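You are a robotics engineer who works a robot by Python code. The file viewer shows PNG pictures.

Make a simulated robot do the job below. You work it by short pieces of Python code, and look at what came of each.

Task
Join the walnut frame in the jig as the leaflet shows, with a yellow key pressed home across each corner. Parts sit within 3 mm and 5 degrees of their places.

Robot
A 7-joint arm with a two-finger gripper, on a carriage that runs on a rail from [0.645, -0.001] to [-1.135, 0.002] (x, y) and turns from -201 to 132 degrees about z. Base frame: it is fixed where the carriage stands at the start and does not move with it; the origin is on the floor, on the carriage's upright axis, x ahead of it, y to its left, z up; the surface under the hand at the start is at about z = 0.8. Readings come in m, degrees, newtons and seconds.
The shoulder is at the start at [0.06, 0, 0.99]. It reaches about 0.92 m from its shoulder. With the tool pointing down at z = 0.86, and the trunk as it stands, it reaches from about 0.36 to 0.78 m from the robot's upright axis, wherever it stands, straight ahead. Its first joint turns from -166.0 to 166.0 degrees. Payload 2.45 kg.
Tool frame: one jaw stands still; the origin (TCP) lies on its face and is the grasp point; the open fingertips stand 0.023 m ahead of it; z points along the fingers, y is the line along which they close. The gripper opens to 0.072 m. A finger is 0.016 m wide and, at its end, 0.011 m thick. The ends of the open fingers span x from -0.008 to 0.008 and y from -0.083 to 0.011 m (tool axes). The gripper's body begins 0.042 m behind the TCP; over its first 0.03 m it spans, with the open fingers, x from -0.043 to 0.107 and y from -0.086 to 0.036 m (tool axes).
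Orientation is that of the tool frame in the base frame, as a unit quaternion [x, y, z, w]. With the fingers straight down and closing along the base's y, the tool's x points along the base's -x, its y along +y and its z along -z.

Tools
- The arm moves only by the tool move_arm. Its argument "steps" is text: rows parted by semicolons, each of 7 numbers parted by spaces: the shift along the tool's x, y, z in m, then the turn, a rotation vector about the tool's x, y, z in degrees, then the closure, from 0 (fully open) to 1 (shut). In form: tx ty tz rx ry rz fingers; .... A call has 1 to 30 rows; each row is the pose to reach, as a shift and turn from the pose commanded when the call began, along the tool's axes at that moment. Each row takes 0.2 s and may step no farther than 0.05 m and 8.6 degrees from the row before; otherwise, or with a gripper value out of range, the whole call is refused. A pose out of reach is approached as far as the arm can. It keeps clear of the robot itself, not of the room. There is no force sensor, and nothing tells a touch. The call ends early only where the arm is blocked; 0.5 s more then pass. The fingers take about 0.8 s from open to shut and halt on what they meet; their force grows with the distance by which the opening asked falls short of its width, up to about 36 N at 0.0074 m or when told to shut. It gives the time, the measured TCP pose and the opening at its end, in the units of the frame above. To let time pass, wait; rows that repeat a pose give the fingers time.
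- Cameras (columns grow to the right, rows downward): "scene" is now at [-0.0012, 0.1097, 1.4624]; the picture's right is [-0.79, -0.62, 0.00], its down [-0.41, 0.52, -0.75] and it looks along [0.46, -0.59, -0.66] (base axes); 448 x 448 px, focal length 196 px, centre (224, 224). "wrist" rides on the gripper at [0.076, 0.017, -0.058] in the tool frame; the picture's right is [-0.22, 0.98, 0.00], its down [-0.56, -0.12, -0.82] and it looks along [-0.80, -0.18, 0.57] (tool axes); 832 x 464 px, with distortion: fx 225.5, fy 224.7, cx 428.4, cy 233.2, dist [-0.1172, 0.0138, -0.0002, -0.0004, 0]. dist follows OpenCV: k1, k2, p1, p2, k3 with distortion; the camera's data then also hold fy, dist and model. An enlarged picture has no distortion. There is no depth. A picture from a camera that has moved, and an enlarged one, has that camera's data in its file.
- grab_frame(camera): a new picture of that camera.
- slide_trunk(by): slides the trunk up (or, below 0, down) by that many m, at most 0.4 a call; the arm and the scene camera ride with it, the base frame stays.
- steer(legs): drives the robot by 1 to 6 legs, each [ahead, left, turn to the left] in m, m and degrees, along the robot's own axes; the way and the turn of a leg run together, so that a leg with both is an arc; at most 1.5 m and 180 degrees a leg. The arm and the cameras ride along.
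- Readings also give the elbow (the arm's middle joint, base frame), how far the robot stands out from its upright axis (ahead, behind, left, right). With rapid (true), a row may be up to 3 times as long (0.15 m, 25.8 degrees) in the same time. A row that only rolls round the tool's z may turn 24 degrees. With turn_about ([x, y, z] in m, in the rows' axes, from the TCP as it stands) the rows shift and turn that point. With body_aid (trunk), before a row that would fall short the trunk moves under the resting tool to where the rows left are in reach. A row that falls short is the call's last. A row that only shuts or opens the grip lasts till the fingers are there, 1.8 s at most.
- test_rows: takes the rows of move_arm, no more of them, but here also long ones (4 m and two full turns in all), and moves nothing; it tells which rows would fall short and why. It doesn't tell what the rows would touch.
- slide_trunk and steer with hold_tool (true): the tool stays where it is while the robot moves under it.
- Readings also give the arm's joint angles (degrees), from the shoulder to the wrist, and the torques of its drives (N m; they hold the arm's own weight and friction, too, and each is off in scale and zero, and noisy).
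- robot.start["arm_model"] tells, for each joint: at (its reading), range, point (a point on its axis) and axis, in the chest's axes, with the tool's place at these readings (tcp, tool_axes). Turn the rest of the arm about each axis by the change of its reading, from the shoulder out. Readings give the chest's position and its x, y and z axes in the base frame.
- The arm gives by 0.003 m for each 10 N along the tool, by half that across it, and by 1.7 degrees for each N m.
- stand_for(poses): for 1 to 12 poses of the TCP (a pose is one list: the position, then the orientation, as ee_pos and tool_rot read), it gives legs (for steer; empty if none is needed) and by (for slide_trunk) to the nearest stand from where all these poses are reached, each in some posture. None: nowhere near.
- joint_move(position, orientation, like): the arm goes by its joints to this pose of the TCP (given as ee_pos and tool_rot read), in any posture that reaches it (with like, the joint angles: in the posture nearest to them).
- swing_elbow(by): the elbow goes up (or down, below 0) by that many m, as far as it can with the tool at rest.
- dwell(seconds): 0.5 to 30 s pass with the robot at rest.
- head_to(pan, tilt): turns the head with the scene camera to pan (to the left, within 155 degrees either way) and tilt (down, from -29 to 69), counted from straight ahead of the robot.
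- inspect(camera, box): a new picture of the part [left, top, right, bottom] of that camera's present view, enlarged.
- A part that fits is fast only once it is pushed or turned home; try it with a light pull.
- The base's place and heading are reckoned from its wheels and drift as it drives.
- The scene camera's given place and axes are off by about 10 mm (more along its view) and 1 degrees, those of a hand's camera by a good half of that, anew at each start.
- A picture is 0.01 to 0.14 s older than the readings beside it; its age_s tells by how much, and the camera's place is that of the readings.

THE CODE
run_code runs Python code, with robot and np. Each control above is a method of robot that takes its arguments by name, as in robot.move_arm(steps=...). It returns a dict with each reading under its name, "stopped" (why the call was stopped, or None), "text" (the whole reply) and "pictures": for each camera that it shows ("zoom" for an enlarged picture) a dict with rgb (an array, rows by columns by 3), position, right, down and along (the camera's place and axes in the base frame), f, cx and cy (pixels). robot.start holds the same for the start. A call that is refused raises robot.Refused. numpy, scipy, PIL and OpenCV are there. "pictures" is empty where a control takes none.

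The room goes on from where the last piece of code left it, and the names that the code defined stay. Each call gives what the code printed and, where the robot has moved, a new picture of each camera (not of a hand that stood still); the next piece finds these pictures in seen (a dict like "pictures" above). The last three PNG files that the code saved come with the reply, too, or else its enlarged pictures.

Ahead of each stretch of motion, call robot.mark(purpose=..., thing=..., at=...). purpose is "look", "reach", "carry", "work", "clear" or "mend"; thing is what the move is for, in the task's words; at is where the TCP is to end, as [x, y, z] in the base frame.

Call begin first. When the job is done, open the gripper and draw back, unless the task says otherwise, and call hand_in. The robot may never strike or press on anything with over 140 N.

Request:
begin()

```text
The code runs in /workdir/runs/start0.
t: 0.0
ee_pos: [0.0439, -0.4108, 1.0896]
tool_rot: [0.0, 1.0, 0.0, 0.0]
grip_width: 0.0719
joint angles: [88.4, 9.5, -4.5, 107.5, -19.9, 74.2, -113.9]
joint torques: [0.26, -14.53, 0.18, -7.56, -0.01, -0.15, -0.02]
elbow: [0.0606, -0.1049, 1.3826]
trunk travel left (down, up): [-0.473, 0.117]
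robot x, y, heading: [-0.0001, 0.0007, -0.1]
stands out: [0.856, 1.345, 0.219, 0.496]
chest position: [0.0011, -0.0012, 0.9892]
chest axes: [[1.0, 0.0, 0.0], [0.0, 1.0, 0.0], [0.0, 0.0, 1.0]]
head pan, tilt: [-51.8, 41.7]
at 0 s; pictures: scene, wrist
```

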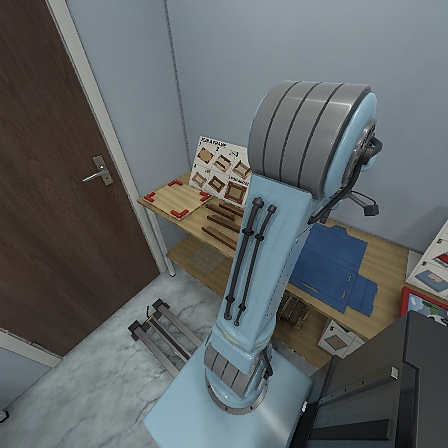

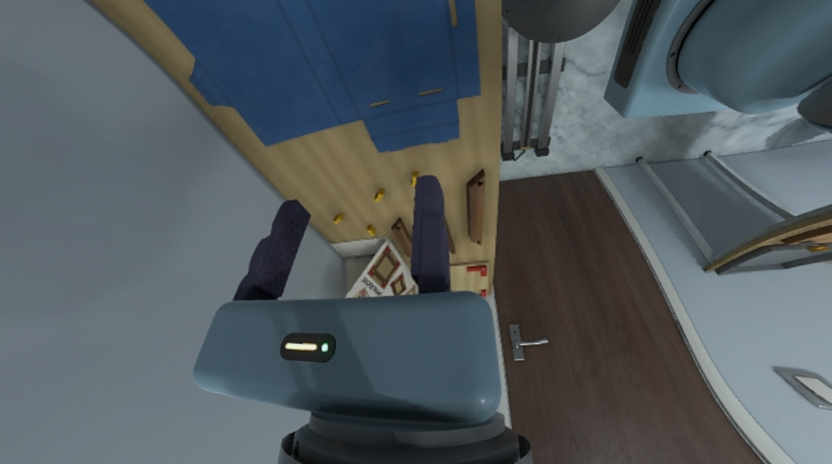

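```python
import json, os
print(robot.start.keys())
for k,v in robot.start.items():
    if k!='pictures': print(k, v)
for c,p in robot.start['pictures'].items():
    print(c, {k:v for k,v in p.items() if k!='rgb'})
from PIL import Image
r=robot.inspect(camera='scene', box=[180,130,260,210])
print(r['text'])
Image.fromarray(r['pictures']['zoom']['rgb']).save('a.png')
r=robot.inspect(camera='scene', box=[135,160,255,280])
Image.fromarray(r['pictures']['zoom']['rgb']).save('b.png')
r=robot.inspect(camera='wrist', box=[320,150,510,310])
Image.fromarray(r['pictures']['zoom']['rgb']).save('c.png')
print(r['pictures']['zoom']['rgb'].shape)
```

```text
dict_keys(['stopped', 'text', 't', 'ee_pos', 'tool_rot', 'grip_width', 'joint angles', 'joint torques', 'elbow', 'trunk travel left (down, up)', 'robot x, y, heading', 'stands out', 'chest position', 'chest axes', 'head pan, tilt', 'pictures', 'arm_model'])
stopped None
text t: 0.0
ee_pos: [0.0439, -0.4108, 1.0896]
tool_rot: [0.0, 1.0, 0.0, 0.0]
grip_width: 0.0719
joint angles: [88.4, 9.5, -4.5, 107.5, -19.9, 74.2, -113.9]
joint torques: [0.26, -14.53, 0.18, -7.56, -0.01, -0.15, -0.02]
elbow: [0.0606, -0.1049, 1.3826]
trunk travel left (down, up): [-0.473, 0.117]
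robot x, y, heading: [-0.0001, 0.0007, -0.1]
stands out: [0.856, 1.345, 0.219, 0.496]
chest position: [0.0011, -0.0012, 0.9892]
chest axes: [[1.0, 0.0, 0.0], [0.0, 1.0, 0.0], [0.0, 0.0, 1.0]]
head pan, tilt: [-51.8, 41.7]
t 0.0
ee_pos [0.0439, -0.4108, 1.0896]
tool_rot [0.0, 1.0, 0.0, 0.0]
grip_width 0.0719
joint angles [88.4, 9.5, -4.5, 107.5, -19.9, 74.2, -113.9]
joint torques [0.26, -14.53, 0.18, -7.56, -0.01, -0.15, -0.02]
elbow [0.0606, -0.1049, 1.3826]
trunk travel left (down, up) [-0.473, 0.117]
robot x, y, heading [-0.0001, 0.0007, -0.1]
stands out [0.856, 1.345, 0.219, 0.496]
chest position [0.0011, -0.0012, 0.9892]
chest axes [[1.0, 0.0, 0.0], [0.0, 1.0, 0.0], [0.0, 0.0, 1.0]]
head pan, tilt [-51.8, 41.7]
arm_model {'at': [88.44, 9.52, -4.45, 107.54, -19.9, 74.19, -113.92], 'range': [[-164.0, 164.0], [-84.0, 118.0], [-147.0, 147.0], [2.0, 147.0], [-164.0, 164.0], [-164.0, 164.0], [-172.0, 172.0]], 'point': [[0.06, 0.0, -0.1684], [0.06, 0.0, 0.0], [0.0606, -0.0201, 0.1201], [0.0599, -0.1048, 0.394], [0.0543, -0.2144, 0.3809], [0.0433, -0.4105, 0.2808], [0.0433, -0.4105, 0.2108]], 'axis': [[0.0, 0.0, -1.0], [0.9996, 0.0273, 0.0], [0.0045, -0.1653, 0.9862], [0.9987, -0.0493, -0.0128], [-0.0497, -0.8894, -0.4544], [0.7915, -0.3511, -0.5002], [-0.0001, 0.0, -1.0]], 'slides': [False, False, False, False, False, False, False], 'tcp': [0.0433, -0.4105, 0.0992], 'tool_axes': [[-1.0, 0.0, 0.0001], [0.0, 1.0, 0.0], [-0.0001, 0.0, -1.0]]}
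scene {'position': array([-1.2000e-03,  1.0970e-01,  1.4624e+00]), 'right': array([-0.7864, -0.6178,  0.    ]), 'down': array([-0.4106,  0.5226, -0.7472]), 'along': array([ 0.4616, -0.5875, -0.6646]), 'f': 196.0, 'cx': 224.0, 'cy': 224.0, 'age_s': 0.047}
wrist {'position': array([-0.0323, -0.393 ,  1.1469]), 'right': array([2.176e-01, 9.760e-01, 2.000e-04]), 'down': array([ 0.5587, -0.1247,  0.8199]), 'along': array([ 0.8003, -0.1784, -0.5724]), 'f': 225.5, 'cx': 428.4, 'cy': 233.2, 'fy': 224.7, 'dist': array([-0.1172,  0.0138, -0.0002, -0.0004,  0.    ]), 'model': 'radial', 'age_s': 0.026}
5.60 times; it has an f, cx and cy of its own
(461, 832, 3)
at 0 s; pictures: a.png, b.png, c.png
```

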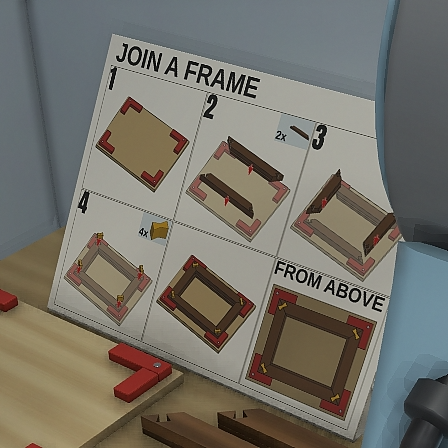

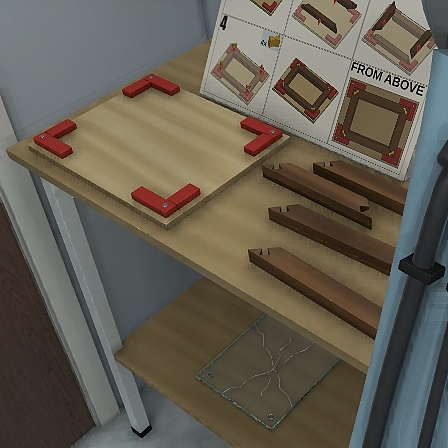

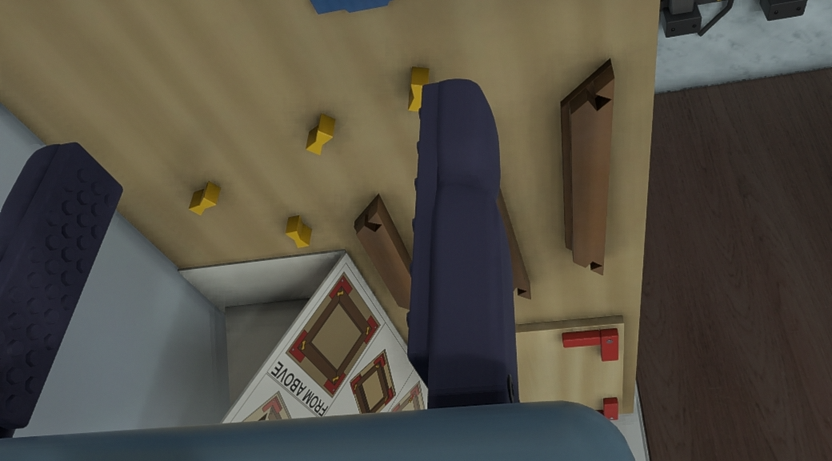

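```python
def zoom(cam, box, name=None, scale=1):
    r=robot.inspect(camera=cam, box=box)
    p=r['pictures']['zoom']
    if name:
        im=Image.fromarray(p['rgb'])
        if scale!=1: im=im.resize((int(im.width*scale),int(im.height*scale)),Image.LANCZOS)
        im.save(name)
    return p
zoom('scene',[205,140,255,190],'a.png',2)
zoom('scene',[185,160,235,210],'b.png',2)
zoom('scene',[215,168,255,208],'c.png',2)
```

```text
at 0 s; pictures: a.png, b.png, c.png
```

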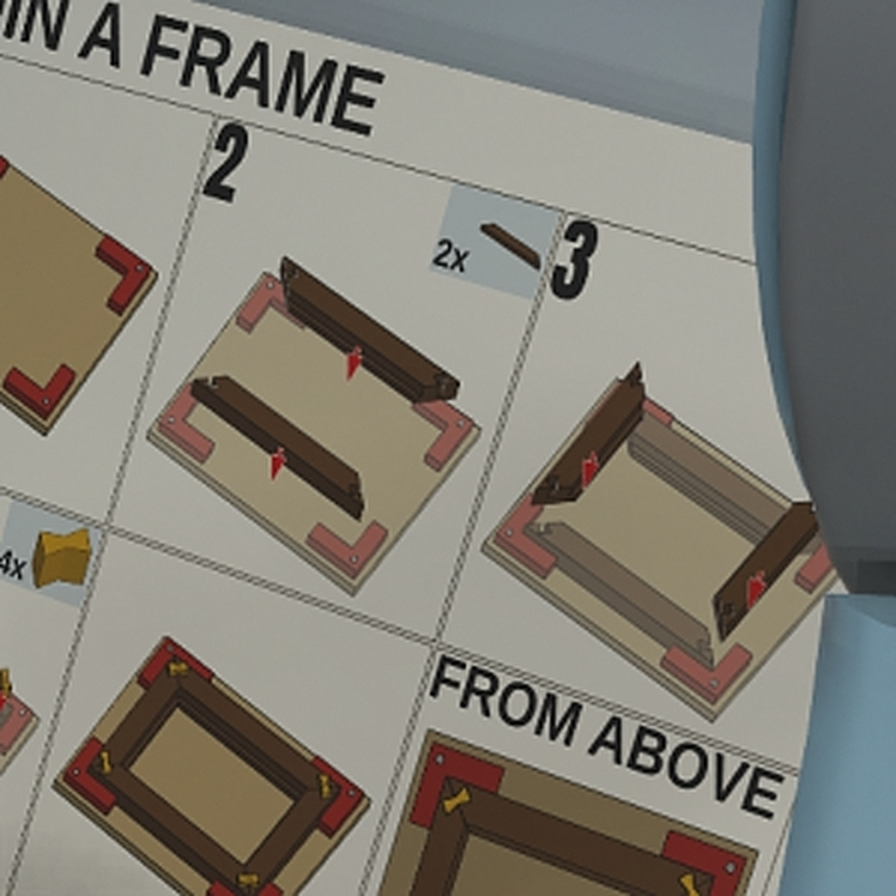

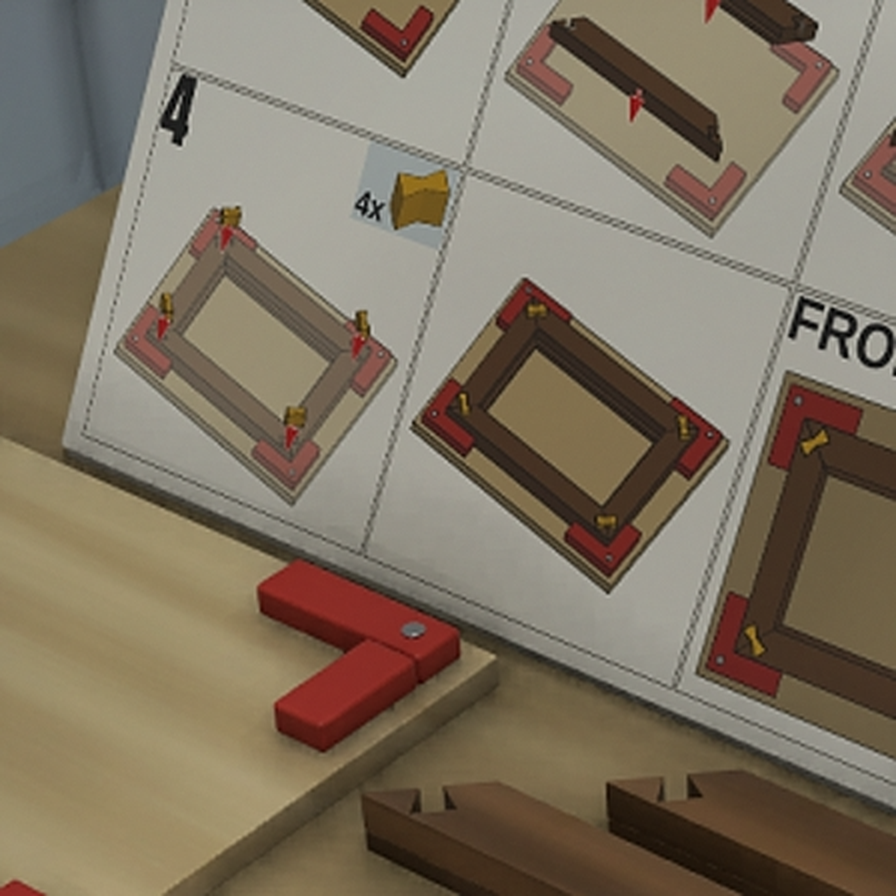

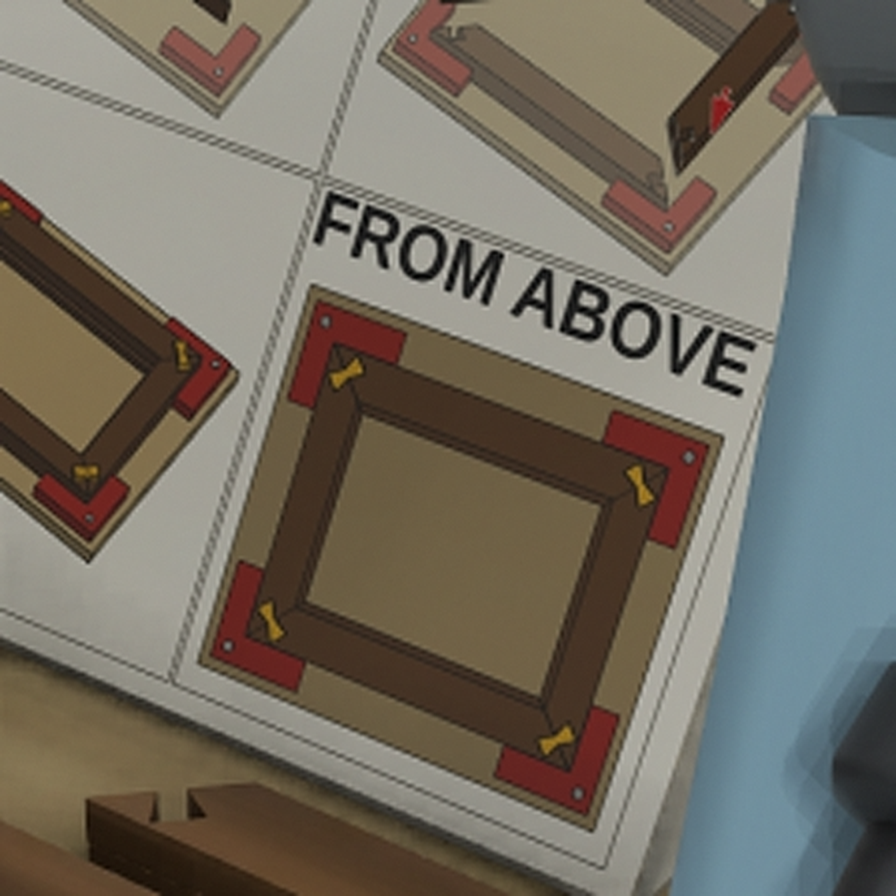

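```python
import cv2
from scipy.spatial.transform import Rotation as Rot
np.set_printoptions(precision=4, suppress=True, linewidth=160)
def ray(p,u,v):
    fx=p['f']; fy=p.get('fy',fx)
    if 'dist' in p and p['dist'] is not None:
        K=np.array([[fx,0,p['cx']],[0,fy,p['cy']],[0,0,1]])
        x,y=cv2.undistortPointsIter(np.array([[[u,v]]],float),K,np.array(p['dist'],float),None,None,(3,100,1e-9))[0,0]
    else:
        x=(u-p['cx'])/fx; y=(v-p['cy'])/fy
    d=np.array(p['right'])*x+np.array(p['down'])*y+np.array(p['along'])
    return np.array(p['position'],float), d/np.linalg.norm(d)
def onz(p,u,v,z):
    o,d=ray(p,u,v); return o+d*(z-o[2])/d[2]
def proj(p,X):
    X=np.atleast_2d(X)-np.array(p['position'])
    x=X@np.array(p['right']); y=X@np.array(p['down']); z=X@np.array(p['along'])
    x=x/z;y=y/z
    if 'dist' in p and p['dist'] is not None:
        k1,k2,p1,p2,k3=p['dist']; r2=x*x+y*y; s=1+k1*r2+k2*r2*r2+k3*r2**3
        x,y=x*s+2*p1*x*y+p2*(r2+2*x*x), y*s+p1*(r2+2*y*y)+2*p2*x*y
    return np.stack([p['f']*x+p['cx'],p.get('fy',p['f'])*y+p['cy']],1)
def tri(obs):
    A=np.zeros((3,3));b=np.zeros(3)
    for p,u,v in obs:
        o,d=ray(p,u,v); M=np.eye(3)-np.outer(d,d); A+=M;b+=M@o
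    X=np.linalg.solve(A,b)
    return X,[float(np.linalg.norm(np.cross(X-ray(p,u,v)[0],ray(p,u,v)[1]))) for p,u,v in obs]
S0=zoom('scene',[135,160,255,280]); W0=zoom('wrist',[320,150,510,310])
print({k:v for k,v in S0.items() if k!='rgb'})
for n,(u,v) in dict(jig_near=(169,219),jig_r=(290,138),jig_l=(29,143),screw_n=(165,206),screw_r=(272,134),screw_l=(46,136),screw_f=(152,77),tab=(8,152),r1=(249,250),r2=(268,206),r3=(263,165),r3b=(371,222),r4=(313,163)).items():
    print(n,onz(S0,u,v,0.82))
for n,(u,v) in dict(k1=(204,197),k2=(320,133),k3=(298,231),k4=(418,88),r1a=(612,60),r1b=(603,272),screw=(611,341),jig=(623,317),r4=(378,195),r2b=(530,296),lf=(345,252),lf2=(179,269),tabedge=(655,60)).items():
    print(n,onz(W0,u,v,0.82))
print(tri([(S0,165,206),(W0,611,341)]))
print(tri([(S0,249,250),(W0,603,272)]))
```

```text
{'position': array([-0.0012,  0.1097,  1.4624]), 'right': array([-0.7864, -0.6178,  0.    ]), 'down': array([-0.4106,  0.5226, -0.7472]), 'along': array([ 0.4616, -0.5875, -0.6646]), 'f': 731.7, 'cx': 332.3, 'cy': 238.9, 'age_s': 0.047}
jig_near [ 0.6452 -0.3528  0.82  ]
jig_r [ 0.6436 -0.604   0.82  ]
jig_l [ 0.9526 -0.3437  0.82  ]
screw_n [ 0.6706 -0.3685  0.82  ]
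screw_r [ 0.6732 -0.595   0.82  ]
screw_l [ 0.9484 -0.3717  0.82  ]
screw_f [ 0.959  -0.5991  0.82  ]
tab [ 0.957  -0.3095  0.82  ]
r1 [ 0.5167 -0.3743  0.82  ]
r2 [ 0.5579 -0.4571  0.82  ]
r3 [ 0.6286 -0.5247  0.82  ]
r3b [ 0.425  -0.5177  0.82  ]
r4 [ 0.5732 -0.5746  0.82  ]
k1 [ 0.3177 -0.6875  0.82  ]
k2 [ 0.2684 -0.5629  0.82  ]
k3 [ 0.3804 -0.6311  0.82  ]
k4 [ 0.2426 -0.4806  0.82  ]
r1a [ 0.2474 -0.351   0.82  ]
r1b [ 0.5119 -0.3638  0.82  ]
screw [ 0.6739 -0.3587  0.82  ]
jig [ 0.614  -0.3445  0.82  ]
r4 [ 0.347  -0.5441  0.82  ]
r2b [ 0.544  -0.4407  0.82  ]
lf [ 0.4219 -0.602   0.82  ]
lf2 [ 0.4147 -0.7732  0.82  ]
tabedge [ 0.2535 -0.3236  0.82  ]
(array([ 0.6597, -0.3603,  0.8284]), [0.0018354509516330347, 0.0018354509516328396])
(array([ 0.5078, -0.3659,  0.8262]), [0.0036419268001052587, 0.0036419268001049664])
at 0 s; pictures: 008_zoom.png, 009_zoom.png
```

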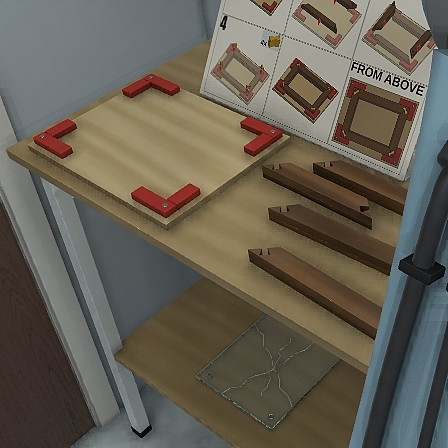

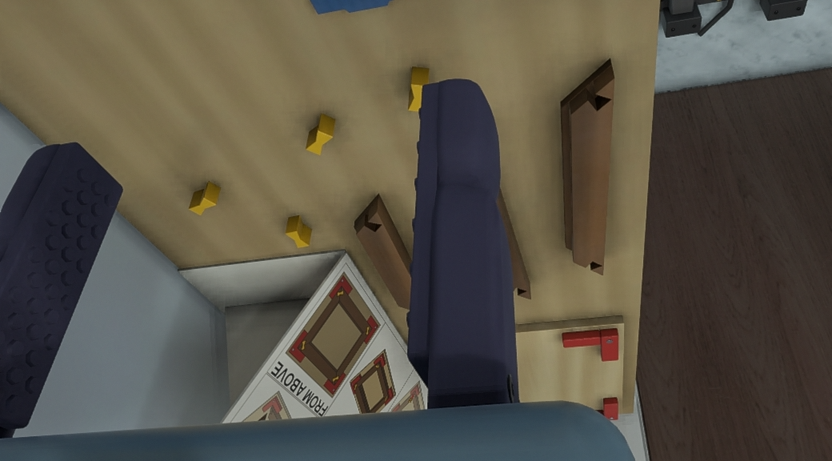

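```python
Z1=zoom('wrist',[355,160,425,215],'a.png')
Z2=zoom('wrist',[430,155,480,220],'b.png')
Z3=zoom('scene',[195,195,245,245],'c.png',2)
print(Z1['f'],Z2['f'],Z1['rgb'].shape,Z2['rgb'].shape)
```

```text
1819.8 1555.2 (461, 832, 3) (461, 832, 3)
at 0 s; pictures: a.png, b.png, c.png
```

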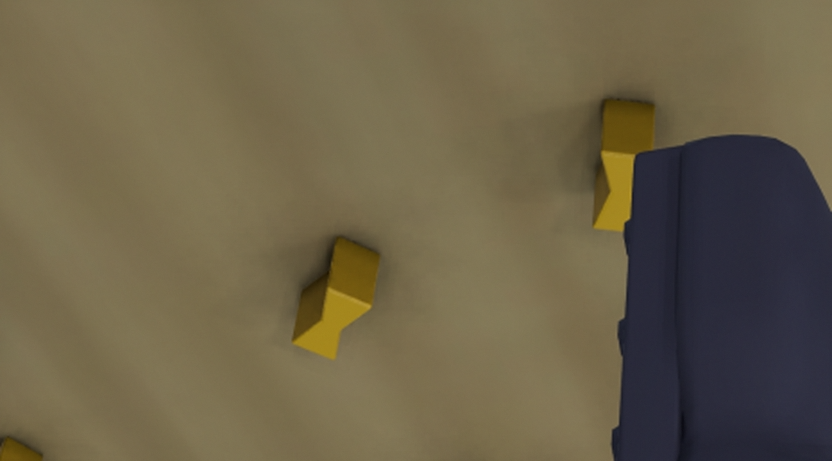

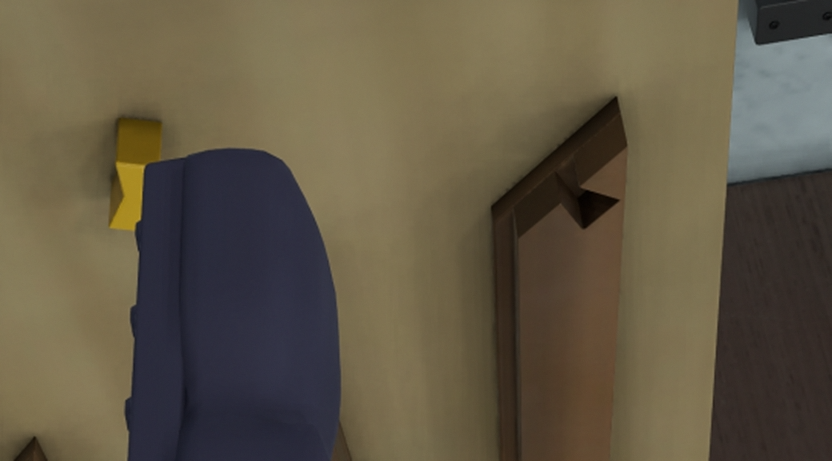

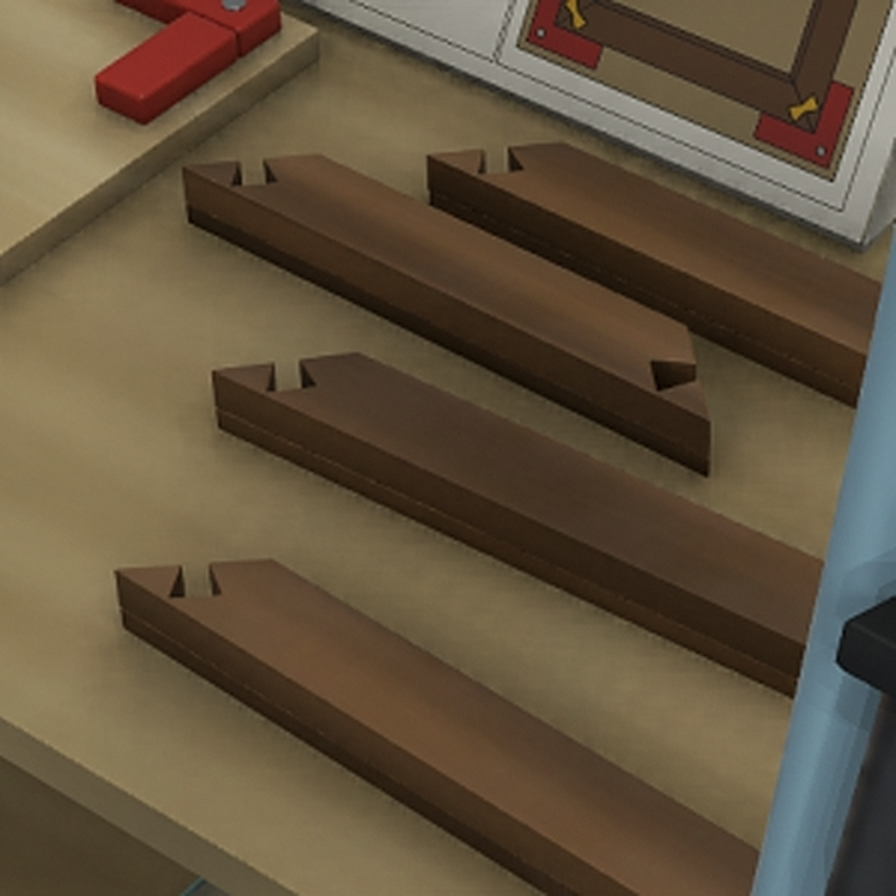

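```python
R0=Rot.from_quat([0,1,0,0])
def Ryaw(psi): return Rot.from_euler('z',psi,degrees=True)*R0
poses=[[0.38,-0.36,0.83]+list(Ryaw(0).as_quat()),[0.32,-0.69,0.84]+list(Ryaw(90).as_quat()),[0.91,-0.56,0.86]+list(Ryaw(-45).as_quat()),[0.8,-0.58,0.9]+list(Ryaw(180).as_quat()),[0.32,-0.69,0.92]+list(Ryaw(-90).as_quat())]
r=robot.stand_for(poses=[[float(x) for x in p] for p in poses]); print(r)
S=robot.start['pictures']['scene']; W=robot.start['pictures']['wrist']
for z in (0.65,0.7,0.75,0.8):
    print(z,onz(S,144,420,z),onz(S,212,335,z),onz(W,625,117,z),onz(W,605,95,z))
print(onz(W,640,160,0),onz(W,708,153,0),onz(W,596,168,0),onz(W,499,181,0))
zoom('scene',[130,300,330,448],'a.png',2)
zoom('wrist',[560,0,832,200],'b.png')
```

```text
{'stopped': None, 'text': 'legs: [[0.5269, -0.001, 0.0], [0.0, 0.0, -60.0]]\nby: 0.0', 'legs': [[0.5269, -0.001, 0.0], [0.0, 0.0, -60.0]], 'by': 0.0, 'pictures': {}}
0.65 [0.2129 0.2175 0.65  ] [ 0.2058 -0.0798  0.65  ] [0.2884 0.0192 0.65  ] [ 0.2271 -0.0525  0.65  ]
0.7 [0.1997 0.2108 0.7   ] [ 0.1931 -0.0681  0.7   ] [ 0.2562 -0.0223  0.7   ] [ 0.201  -0.0867  0.7   ]
0.75 [0.1865 0.2042 0.75  ] [ 0.1804 -0.0565  0.75  ] [ 0.2239 -0.0638  0.75  ] [ 0.1749 -0.121   0.75  ]
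0.8 [0.1733 0.1976 0.8   ] [ 0.1676 -0.0448  0.8   ] [ 0.1916 -0.1052  0.8   ] [ 0.1488 -0.1553  0.8   ]
[1.0456 0.8097 0.    ] [1.0482 1.338  0.    ] [1.0719 0.505  0.    ] [ 1.0715 -0.1499  0.    ]
at 0 s; pictures: scene, wrist, a.png, b.png
```

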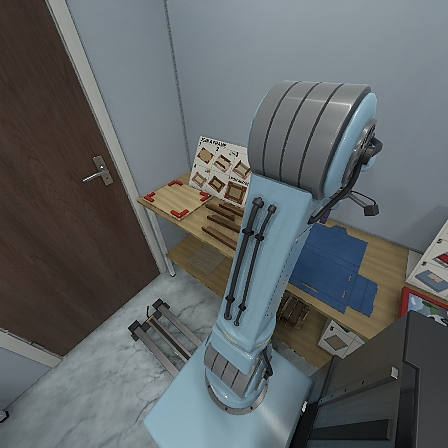

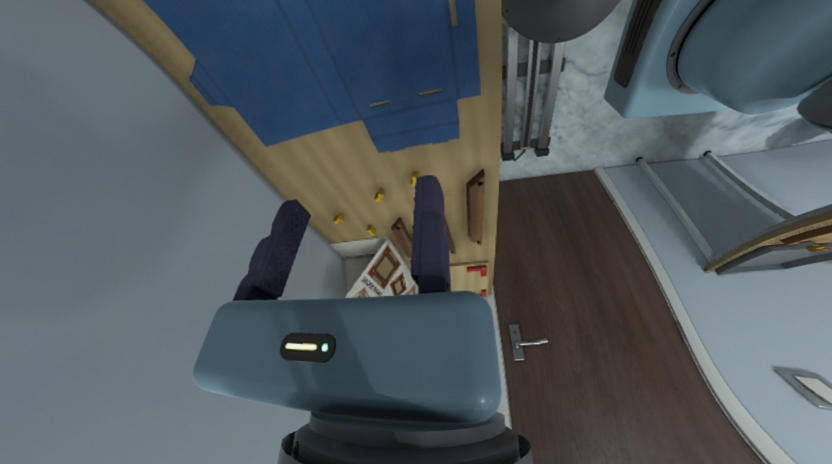

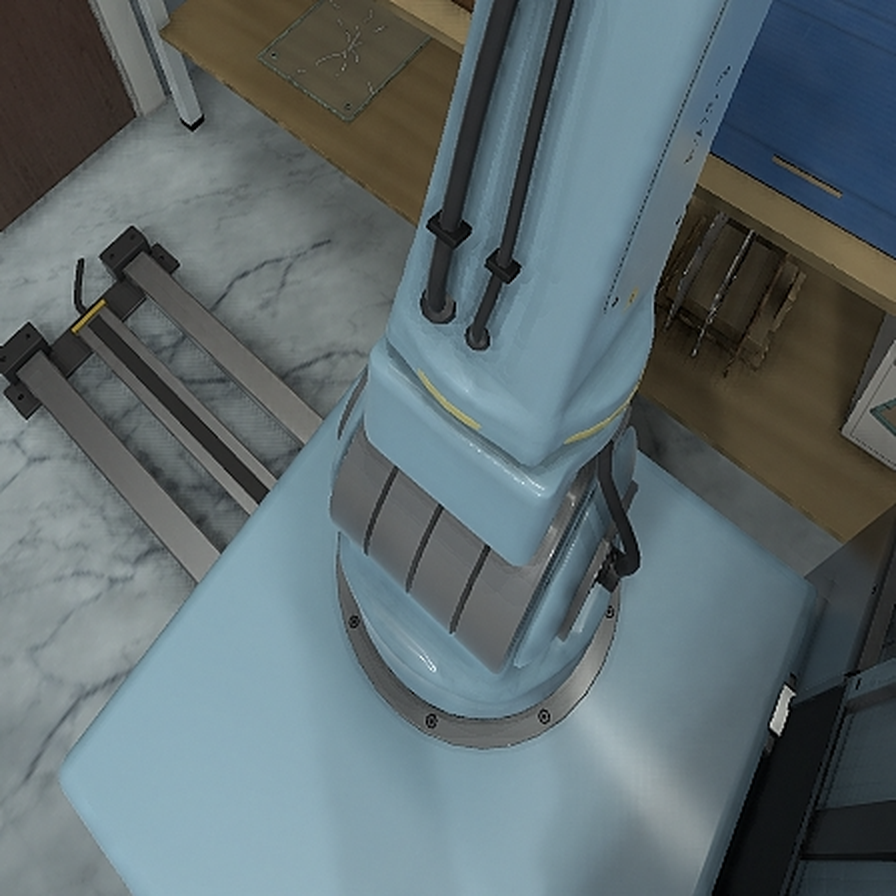

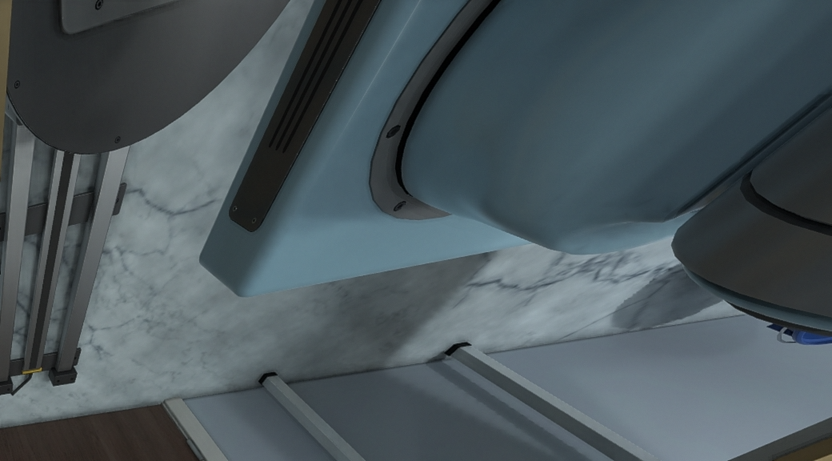

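```python
robot.mark(purpose='reach', thing='first long walnut rail', at=[0.38,-0.355,0.83])
r=robot.steer(legs=[[0.33,0,0]])
print(r['text'])
r=robot.steer(legs=[[0.19,0,0],[0,0,-75]], hold_tool=True)
print(r['text'])
r=robot.head_to(pan=-5, tilt=50)
print(r['text'])
last=r
```

```text
t: 2.3
ee_pos: [0.3716, -0.4119, 1.0891]
tool_rot: [-0.002, 1.0, 0.0, 0.0]
grip_width: 0.0719
joint angles: [88.4, 9.5, -4.5, 107.5, -19.9, 74.2, -113.9]
joint torques: [0.42, -14.31, 0.32, -7.77, 0.07, -0.15, -0.06]
elbow: [0.387, -0.1047, 1.3841]
trunk travel left (down, up): [-0.473, 0.117]
robot x, y, heading: [0.3269, -0.0014, 0.5]
stands out: [0.53, 1.672, 0.218, 0.497]
chest position: [0.3266, -0.0002, 0.9896]
chest axes: [[1.0, 0.0045, 0.0], [-0.0045, 1.0, 0.0002], [0.0, -0.0002, 1.0]]
head pan, tilt: [-51.9, 41.7]
t: 17.3
ee_pos: [0.3745, -0.4114, 1.089]
tool_rot: [-0.003, 1.0, -0.002, 0.0]
grip_width: 0.0719
joint angles: [56.3, 6.6, 18.1, 111.6, -22.6, 72.8, -132.3]
joint torques: [0.28, -12.24, 0.75, -7.98, -0.02, -0.11, 0.0]
elbow: [0.4866, -0.1258, 1.3866]
trunk travel left (down, up): [-0.473, 0.117]
robot x, y, heading: [0.5173, -0.0002, -74.3]
stands out: [0.443, 0.62, 0.359, 1.825]
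chest position: [0.5175, -0.002, 0.9886]
chest axes: [[0.2682, -0.9634, -0.0001], [0.9634, 0.2682, 0.0], [0.0, -0.0001, 1.0]]
head pan, tilt: [-51.8, 41.7]
t: 18.9
ee_pos: [0.3744, -0.4114, 1.0891]
tool_rot: [-0.003, 1.0, -0.002, 0.0]
grip_width: 0.0719
joint angles: [56.3, 6.6, 18.1, 111.6, -22.5, 72.8, -132.3]
joint torques: [0.34, -12.59, 0.79, -7.58, 0.06, -0.16, -0.01]
elbow: [0.4866, -0.1258, 1.3866]
trunk travel left (down, up): [-0.473, 0.117]
robot x, y, heading: [0.5173, -0.0002, -74.3]
stands out: [0.443, 0.62, 0.359, 1.825]
chest position: [0.5175, -0.0019, 0.9886]
chest axes: [[0.2682, -0.9634, 0.0], [0.9634, 0.2682, 0.0], [0.0, 0.0, 1.0]]
head pan, tilt: [-5.1, 50.0]
at 19 s; pictures: scene, wrist
```

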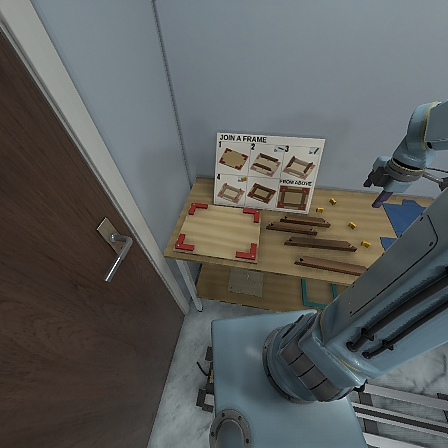

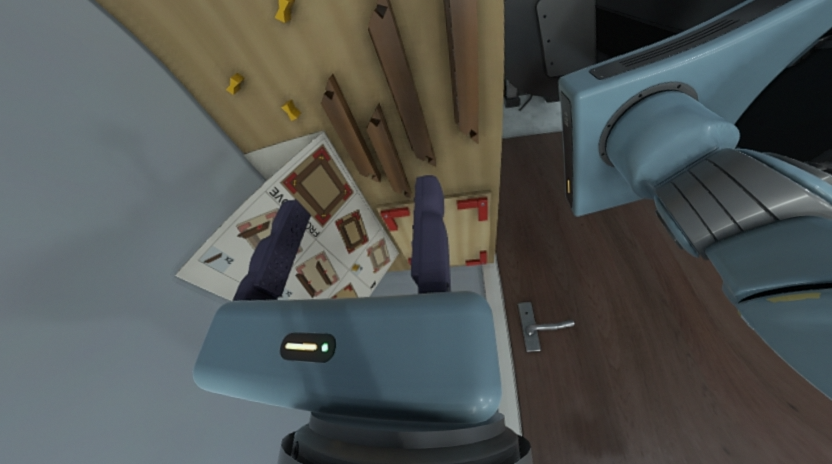

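```python
import pickle
def state():
    return last
A={}
A['jigL']=zoom('scene',[168,195,243,270])
A['jigR']=zoom('scene',[205,195,280,270])
A['r1']=zoom('scene',[260,200,335,275])
A['r2']=zoom('scene',[305,195,380,270])
A['r3']=zoom('scene',[295,215,370,290])
def grid(ps,name,nc=2,scale=1):
    ims=[p['rgb'] if isinstance(p,dict) else p for p in ps]
    h=max(i.shape[0] for i in ims); w=max(i.shape[1] for i in ims)
    nr=(len(ims)+nc-1)//nc
    out=np.zeros((nr*h,nc*w,3),np.uint8)
    for k,i in enumerate(ims): out[(k//nc)*h:(k//nc)*h+i.shape[0],(k%nc)*w:(k%nc)*w+i.shape[1]]=i
    if scale!=1: out=cv2.resize(out,None,fx=scale,fy=scale,interpolation=cv2.INTER_CUBIC)
    Image.fromarray(out).save(name)
grid([A['jigL'],A['jigR'],A['r1'],A['r2']],'a.png',2,1.5)
zoom('scene',[205,125,335,225],'b.png',2)
for k,p in A.items(): print(k,{kk:v for kk,v in p.items() if kk!='rgb'})
w=robot.grab_frame(camera='wrist'); print(w.keys(), {kk:v for kk,v in w['pictures']['wrist'].items() if kk!='rgb'})
```

```text
jigL {'position': array([0.6943, 0.0209, 1.4492]), 'right': array([-0.9833, -0.1817,  0.    ]), 'down': array([-0.1392,  0.753 , -0.6431]), 'along': array([ 0.1169, -0.6324, -0.7657]), 'f': 1170.7, 'cx': 334.5, 'cy': 173.2, 'age_s': 0.045}
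jigR {'position': array([0.6943, 0.0209, 1.4492]), 'right': array([-0.9833, -0.1817,  0.    ]), 'down': array([-0.1392,  0.753 , -0.6431]), 'along': array([ 0.1169, -0.6324, -0.7657]), 'f': 1170.7, 'cx': 113.5, 'cy': 173.2, 'age_s': 0.045}
r1 {'position': array([0.6943, 0.0209, 1.4492]), 'right': array([-0.9833, -0.1817,  0.    ]), 'down': array([-0.1392,  0.753 , -0.6431]), 'along': array([ 0.1169, -0.6324, -0.7657]), 'f': 1170.7, 'cx': -215.0, 'cy': 143.4, 'age_s': 0.045}
r2 {'position': array([0.6943, 0.0209, 1.4492]), 'right': array([-0.9833, -0.1817,  0.    ]), 'down': array([-0.1392,  0.753 , -0.6431]), 'along': array([ 0.1169, -0.6324, -0.7657]), 'f': 1170.7, 'cx': -483.8, 'cy': 173.2, 'age_s': 0.045}
r3 {'position': array([0.6943, 0.0209, 1.4492]), 'right': array([-0.9833, -0.1817,  0.    ]), 'down': array([-0.1392,  0.753 , -0.6431]), 'along': array([ 0.1169, -0.6324, -0.7657]), 'f': 1170.7, 'cx': -424.1, 'cy': 53.8, 'age_s': 0.045}
dict_keys(['stopped', 'text', 'taken', 'pictures']) {'position': array([ 0.297 , -0.3957,  1.1473]), 'right': array([ 0.2123,  0.9772, -0.0048]), 'down': array([ 0.5613, -0.1179,  0.8191]), 'along': array([ 0.7999, -0.1767, -0.5736]), 'f': 225.5, 'cx': 428.4, 'cy': 233.2, 'fy': 224.7, 'dist': array([-0.1172,  0.0138, -0.0002, -0.0004,  0.    ]), 'model': 'radial', 'age_s': 0.024}
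at 19 s; pictures: a.png, b.png
```

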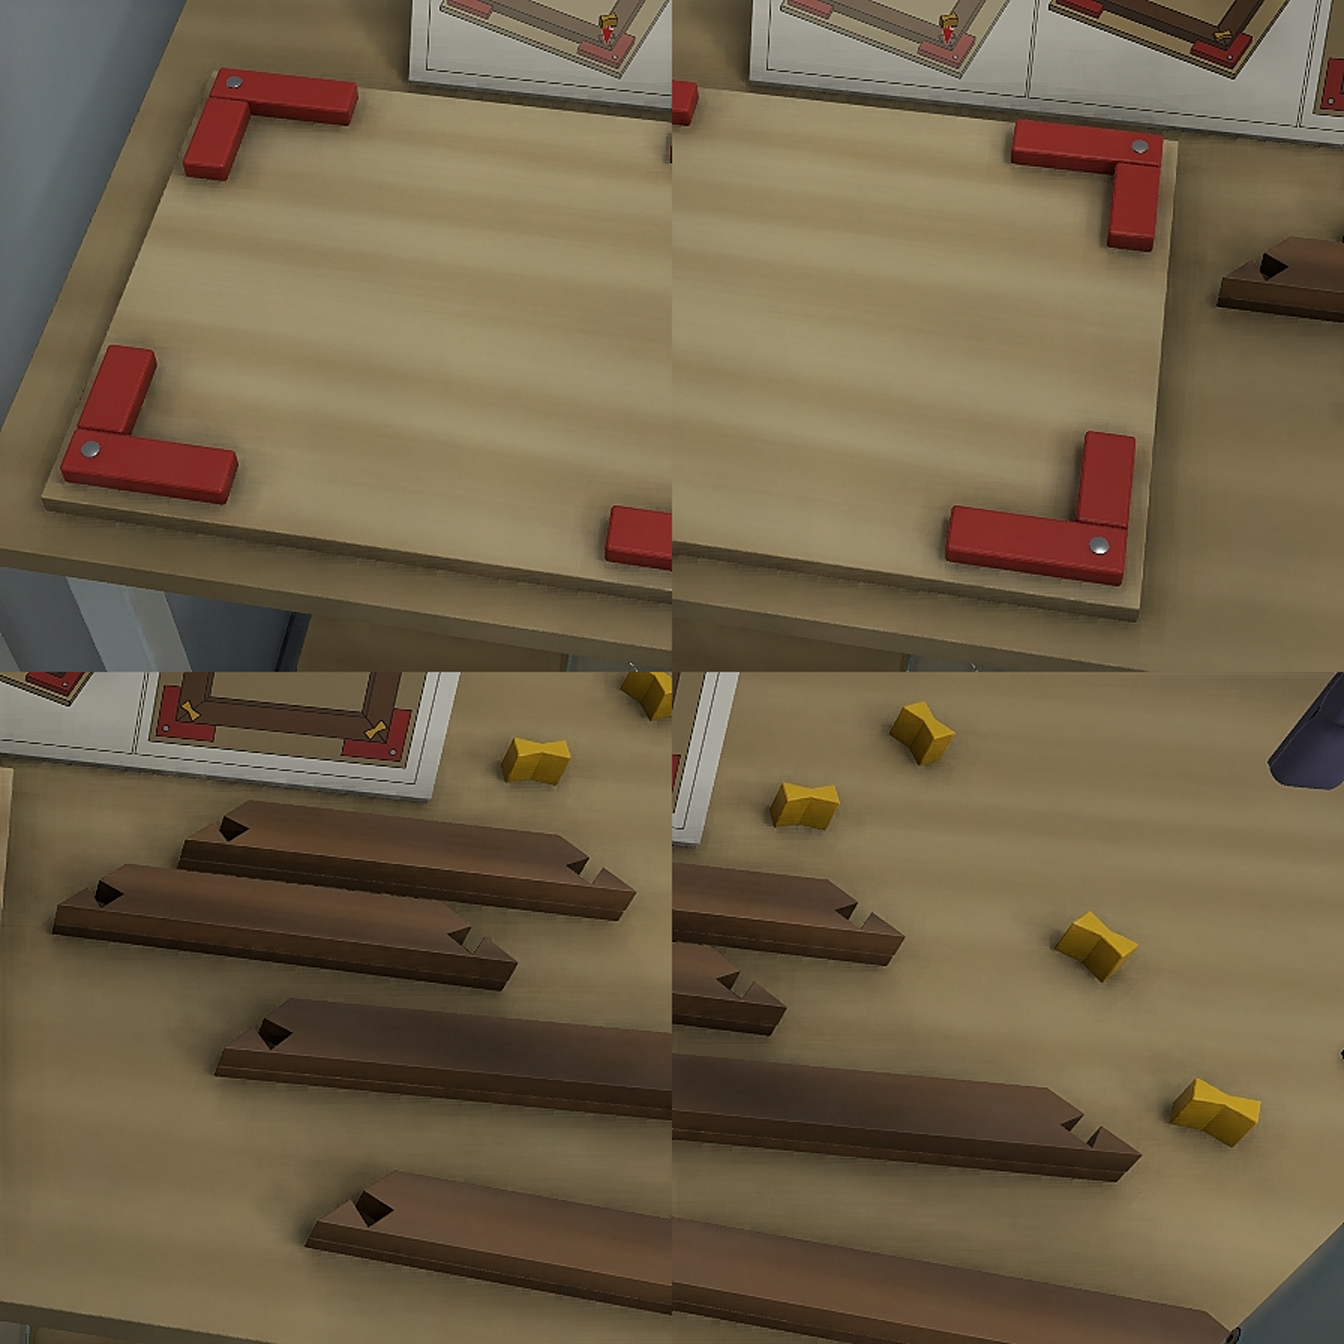

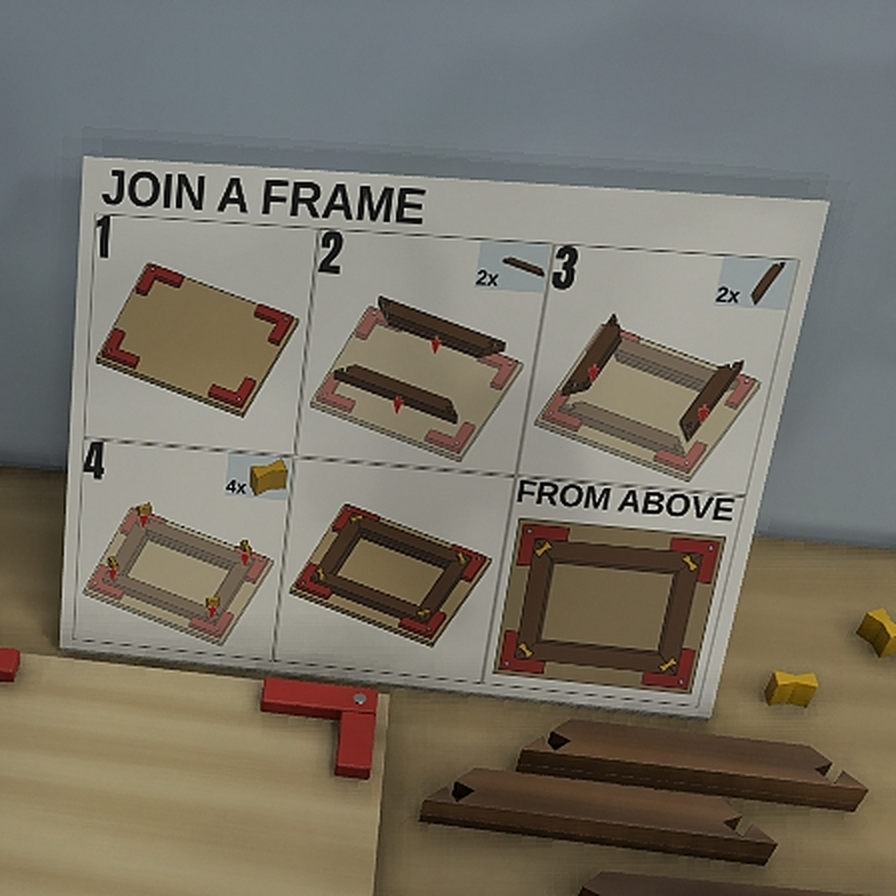

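```python
import time
SN={}
WD=np.array([-0.1172,0.0138,-0.0002,-0.0004,0.])
def wdist(x,y):
    k1,k2,p1,p2,k3=WD; r2=x*x+y*y; s=1+k1*r2+k2*r2*r2
    return 225.5*(x*s+2*p1*x*y+p2*(r2+2*x*x))+428.4, 224.7*(y*s+p1*(r2+2*y*y)+2*p2*x*y)+233.2
def snap(name,cam='wrist',xr=None,yr=None,rd=None):
    if cam=='wrist':
        F=1350.; xr=xr or (-1.5,1.3); yr=yr or (-1.25,0.35); tw,th=0.56,0.30
    else:
        F=1176.; xr=xr or (-0.35,0.95); yr=yr or (-0.25,0.4); tw,th=0.35,0.35
    Wd=int((xr[1]-xr[0])*F); Hd=int((yr[1]-yr[0])*F); cx=-xr[0]*F; cy=-yr[0]*F
    out=np.zeros((Hd,Wd,3),np.uint8); best=np.full((Hd,Wd),-1e9,np.float32)
    nx=int(np.ceil((xr[1]-xr[0])/tw-1e-6)); ny=int(np.ceil((yr[1]-yr[0])/th-1e-6))
    n=0
    for i in range(nx):
        for j in range(ny):
            x0=xr[0]+(xr[1]-xr[0])*i/nx; x1=xr[0]+(xr[1]-xr[0])*(i+1)/nx
            y0=yr[0]+(yr[1]-yr[0])*j/ny; y1=yr[0]+(yr[1]-yr[0])*(j+1)/ny
            gx,gy=np.meshgrid(np.linspace(x0-.012,x1+.012,5),np.linspace(y0-.012,y1+.012,5))
            if cam=='wrist': u,v=wdist(gx,gy); lim=(832,464)
            else: u,v=196*gx+224,196*gy+224; lim=(448,448)
            box=[int(max(0,np.floor(u.min()))),int(max(0,np.floor(v.min()))),int(min(lim[0],np.ceil(u.max()))),int(min(lim[1],np.ceil(v.max())))]
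            if box[2]-box[0]<10 or box[3]-box[1]<10: continue
            p=robot.inspect(camera=cam,box=box)['pictures']['zoom']; n+=1
            s=F/p['f']; M=np.array([[s,0,cx-s*(p['cx']-.5)-.5],[0,s,cy-s*(p['cy']-.5)-.5]])
            # mosaic pixel index = F*x+cx-0.5 (cx counted from the picture's edge)
            im=cv2.warpAffine(p['rgb'],M,(Wd,Hd),flags=cv2.INTER_CUBIC,borderMode=cv2.BORDER_REPLICATE)
            h,w=p['rgb'].shape[:2]
            yy,xx=np.mgrid[:h,:w]; q=np.minimum(np.minimum(xx,w-1-xx),np.minimum(yy,h-1-yy)).astype(np.float32)+1
            q=cv2.warpAffine(q,M,(Wd,Hd),flags=cv2.INTER_NEAREST,borderValue=-1e9)
            m=(q>best)&(q>0); out[m]=im[m]; best[m]=q[m]
    d=dict(name=name,cam=cam,rgb=out,f=F,cx=cx-.5,cy=cy-.5,position=p['position'],right=p['right'],down=p['down'],along=p['along'],rd={k:v for k,v in (rd or last).items() if k not in('pictures','text')})
    SN[name]=d
    return d
t=time.time(); s=snap('w0',yr=(-1.25,0.25)); print(time.time()-t, s['rgb'].shape)
t=time.time(); s2=snap('s0','scene'); print(time.time()-t, s2['rgb'].shape)
Image.fromarray(s['rgb']).resize((s['rgb'].shape[1]//2,s['rgb'].shape[0]//2),Image.LANCZOS).save('a.png')
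Image.fromarray(s2['rgb']).save('b.png')
```

```text
52.6549334526062 (2025, 3779, 3)
5.300291538238525 (764, 1528, 3)
at 19 s; pictures: a.png, b.png
```

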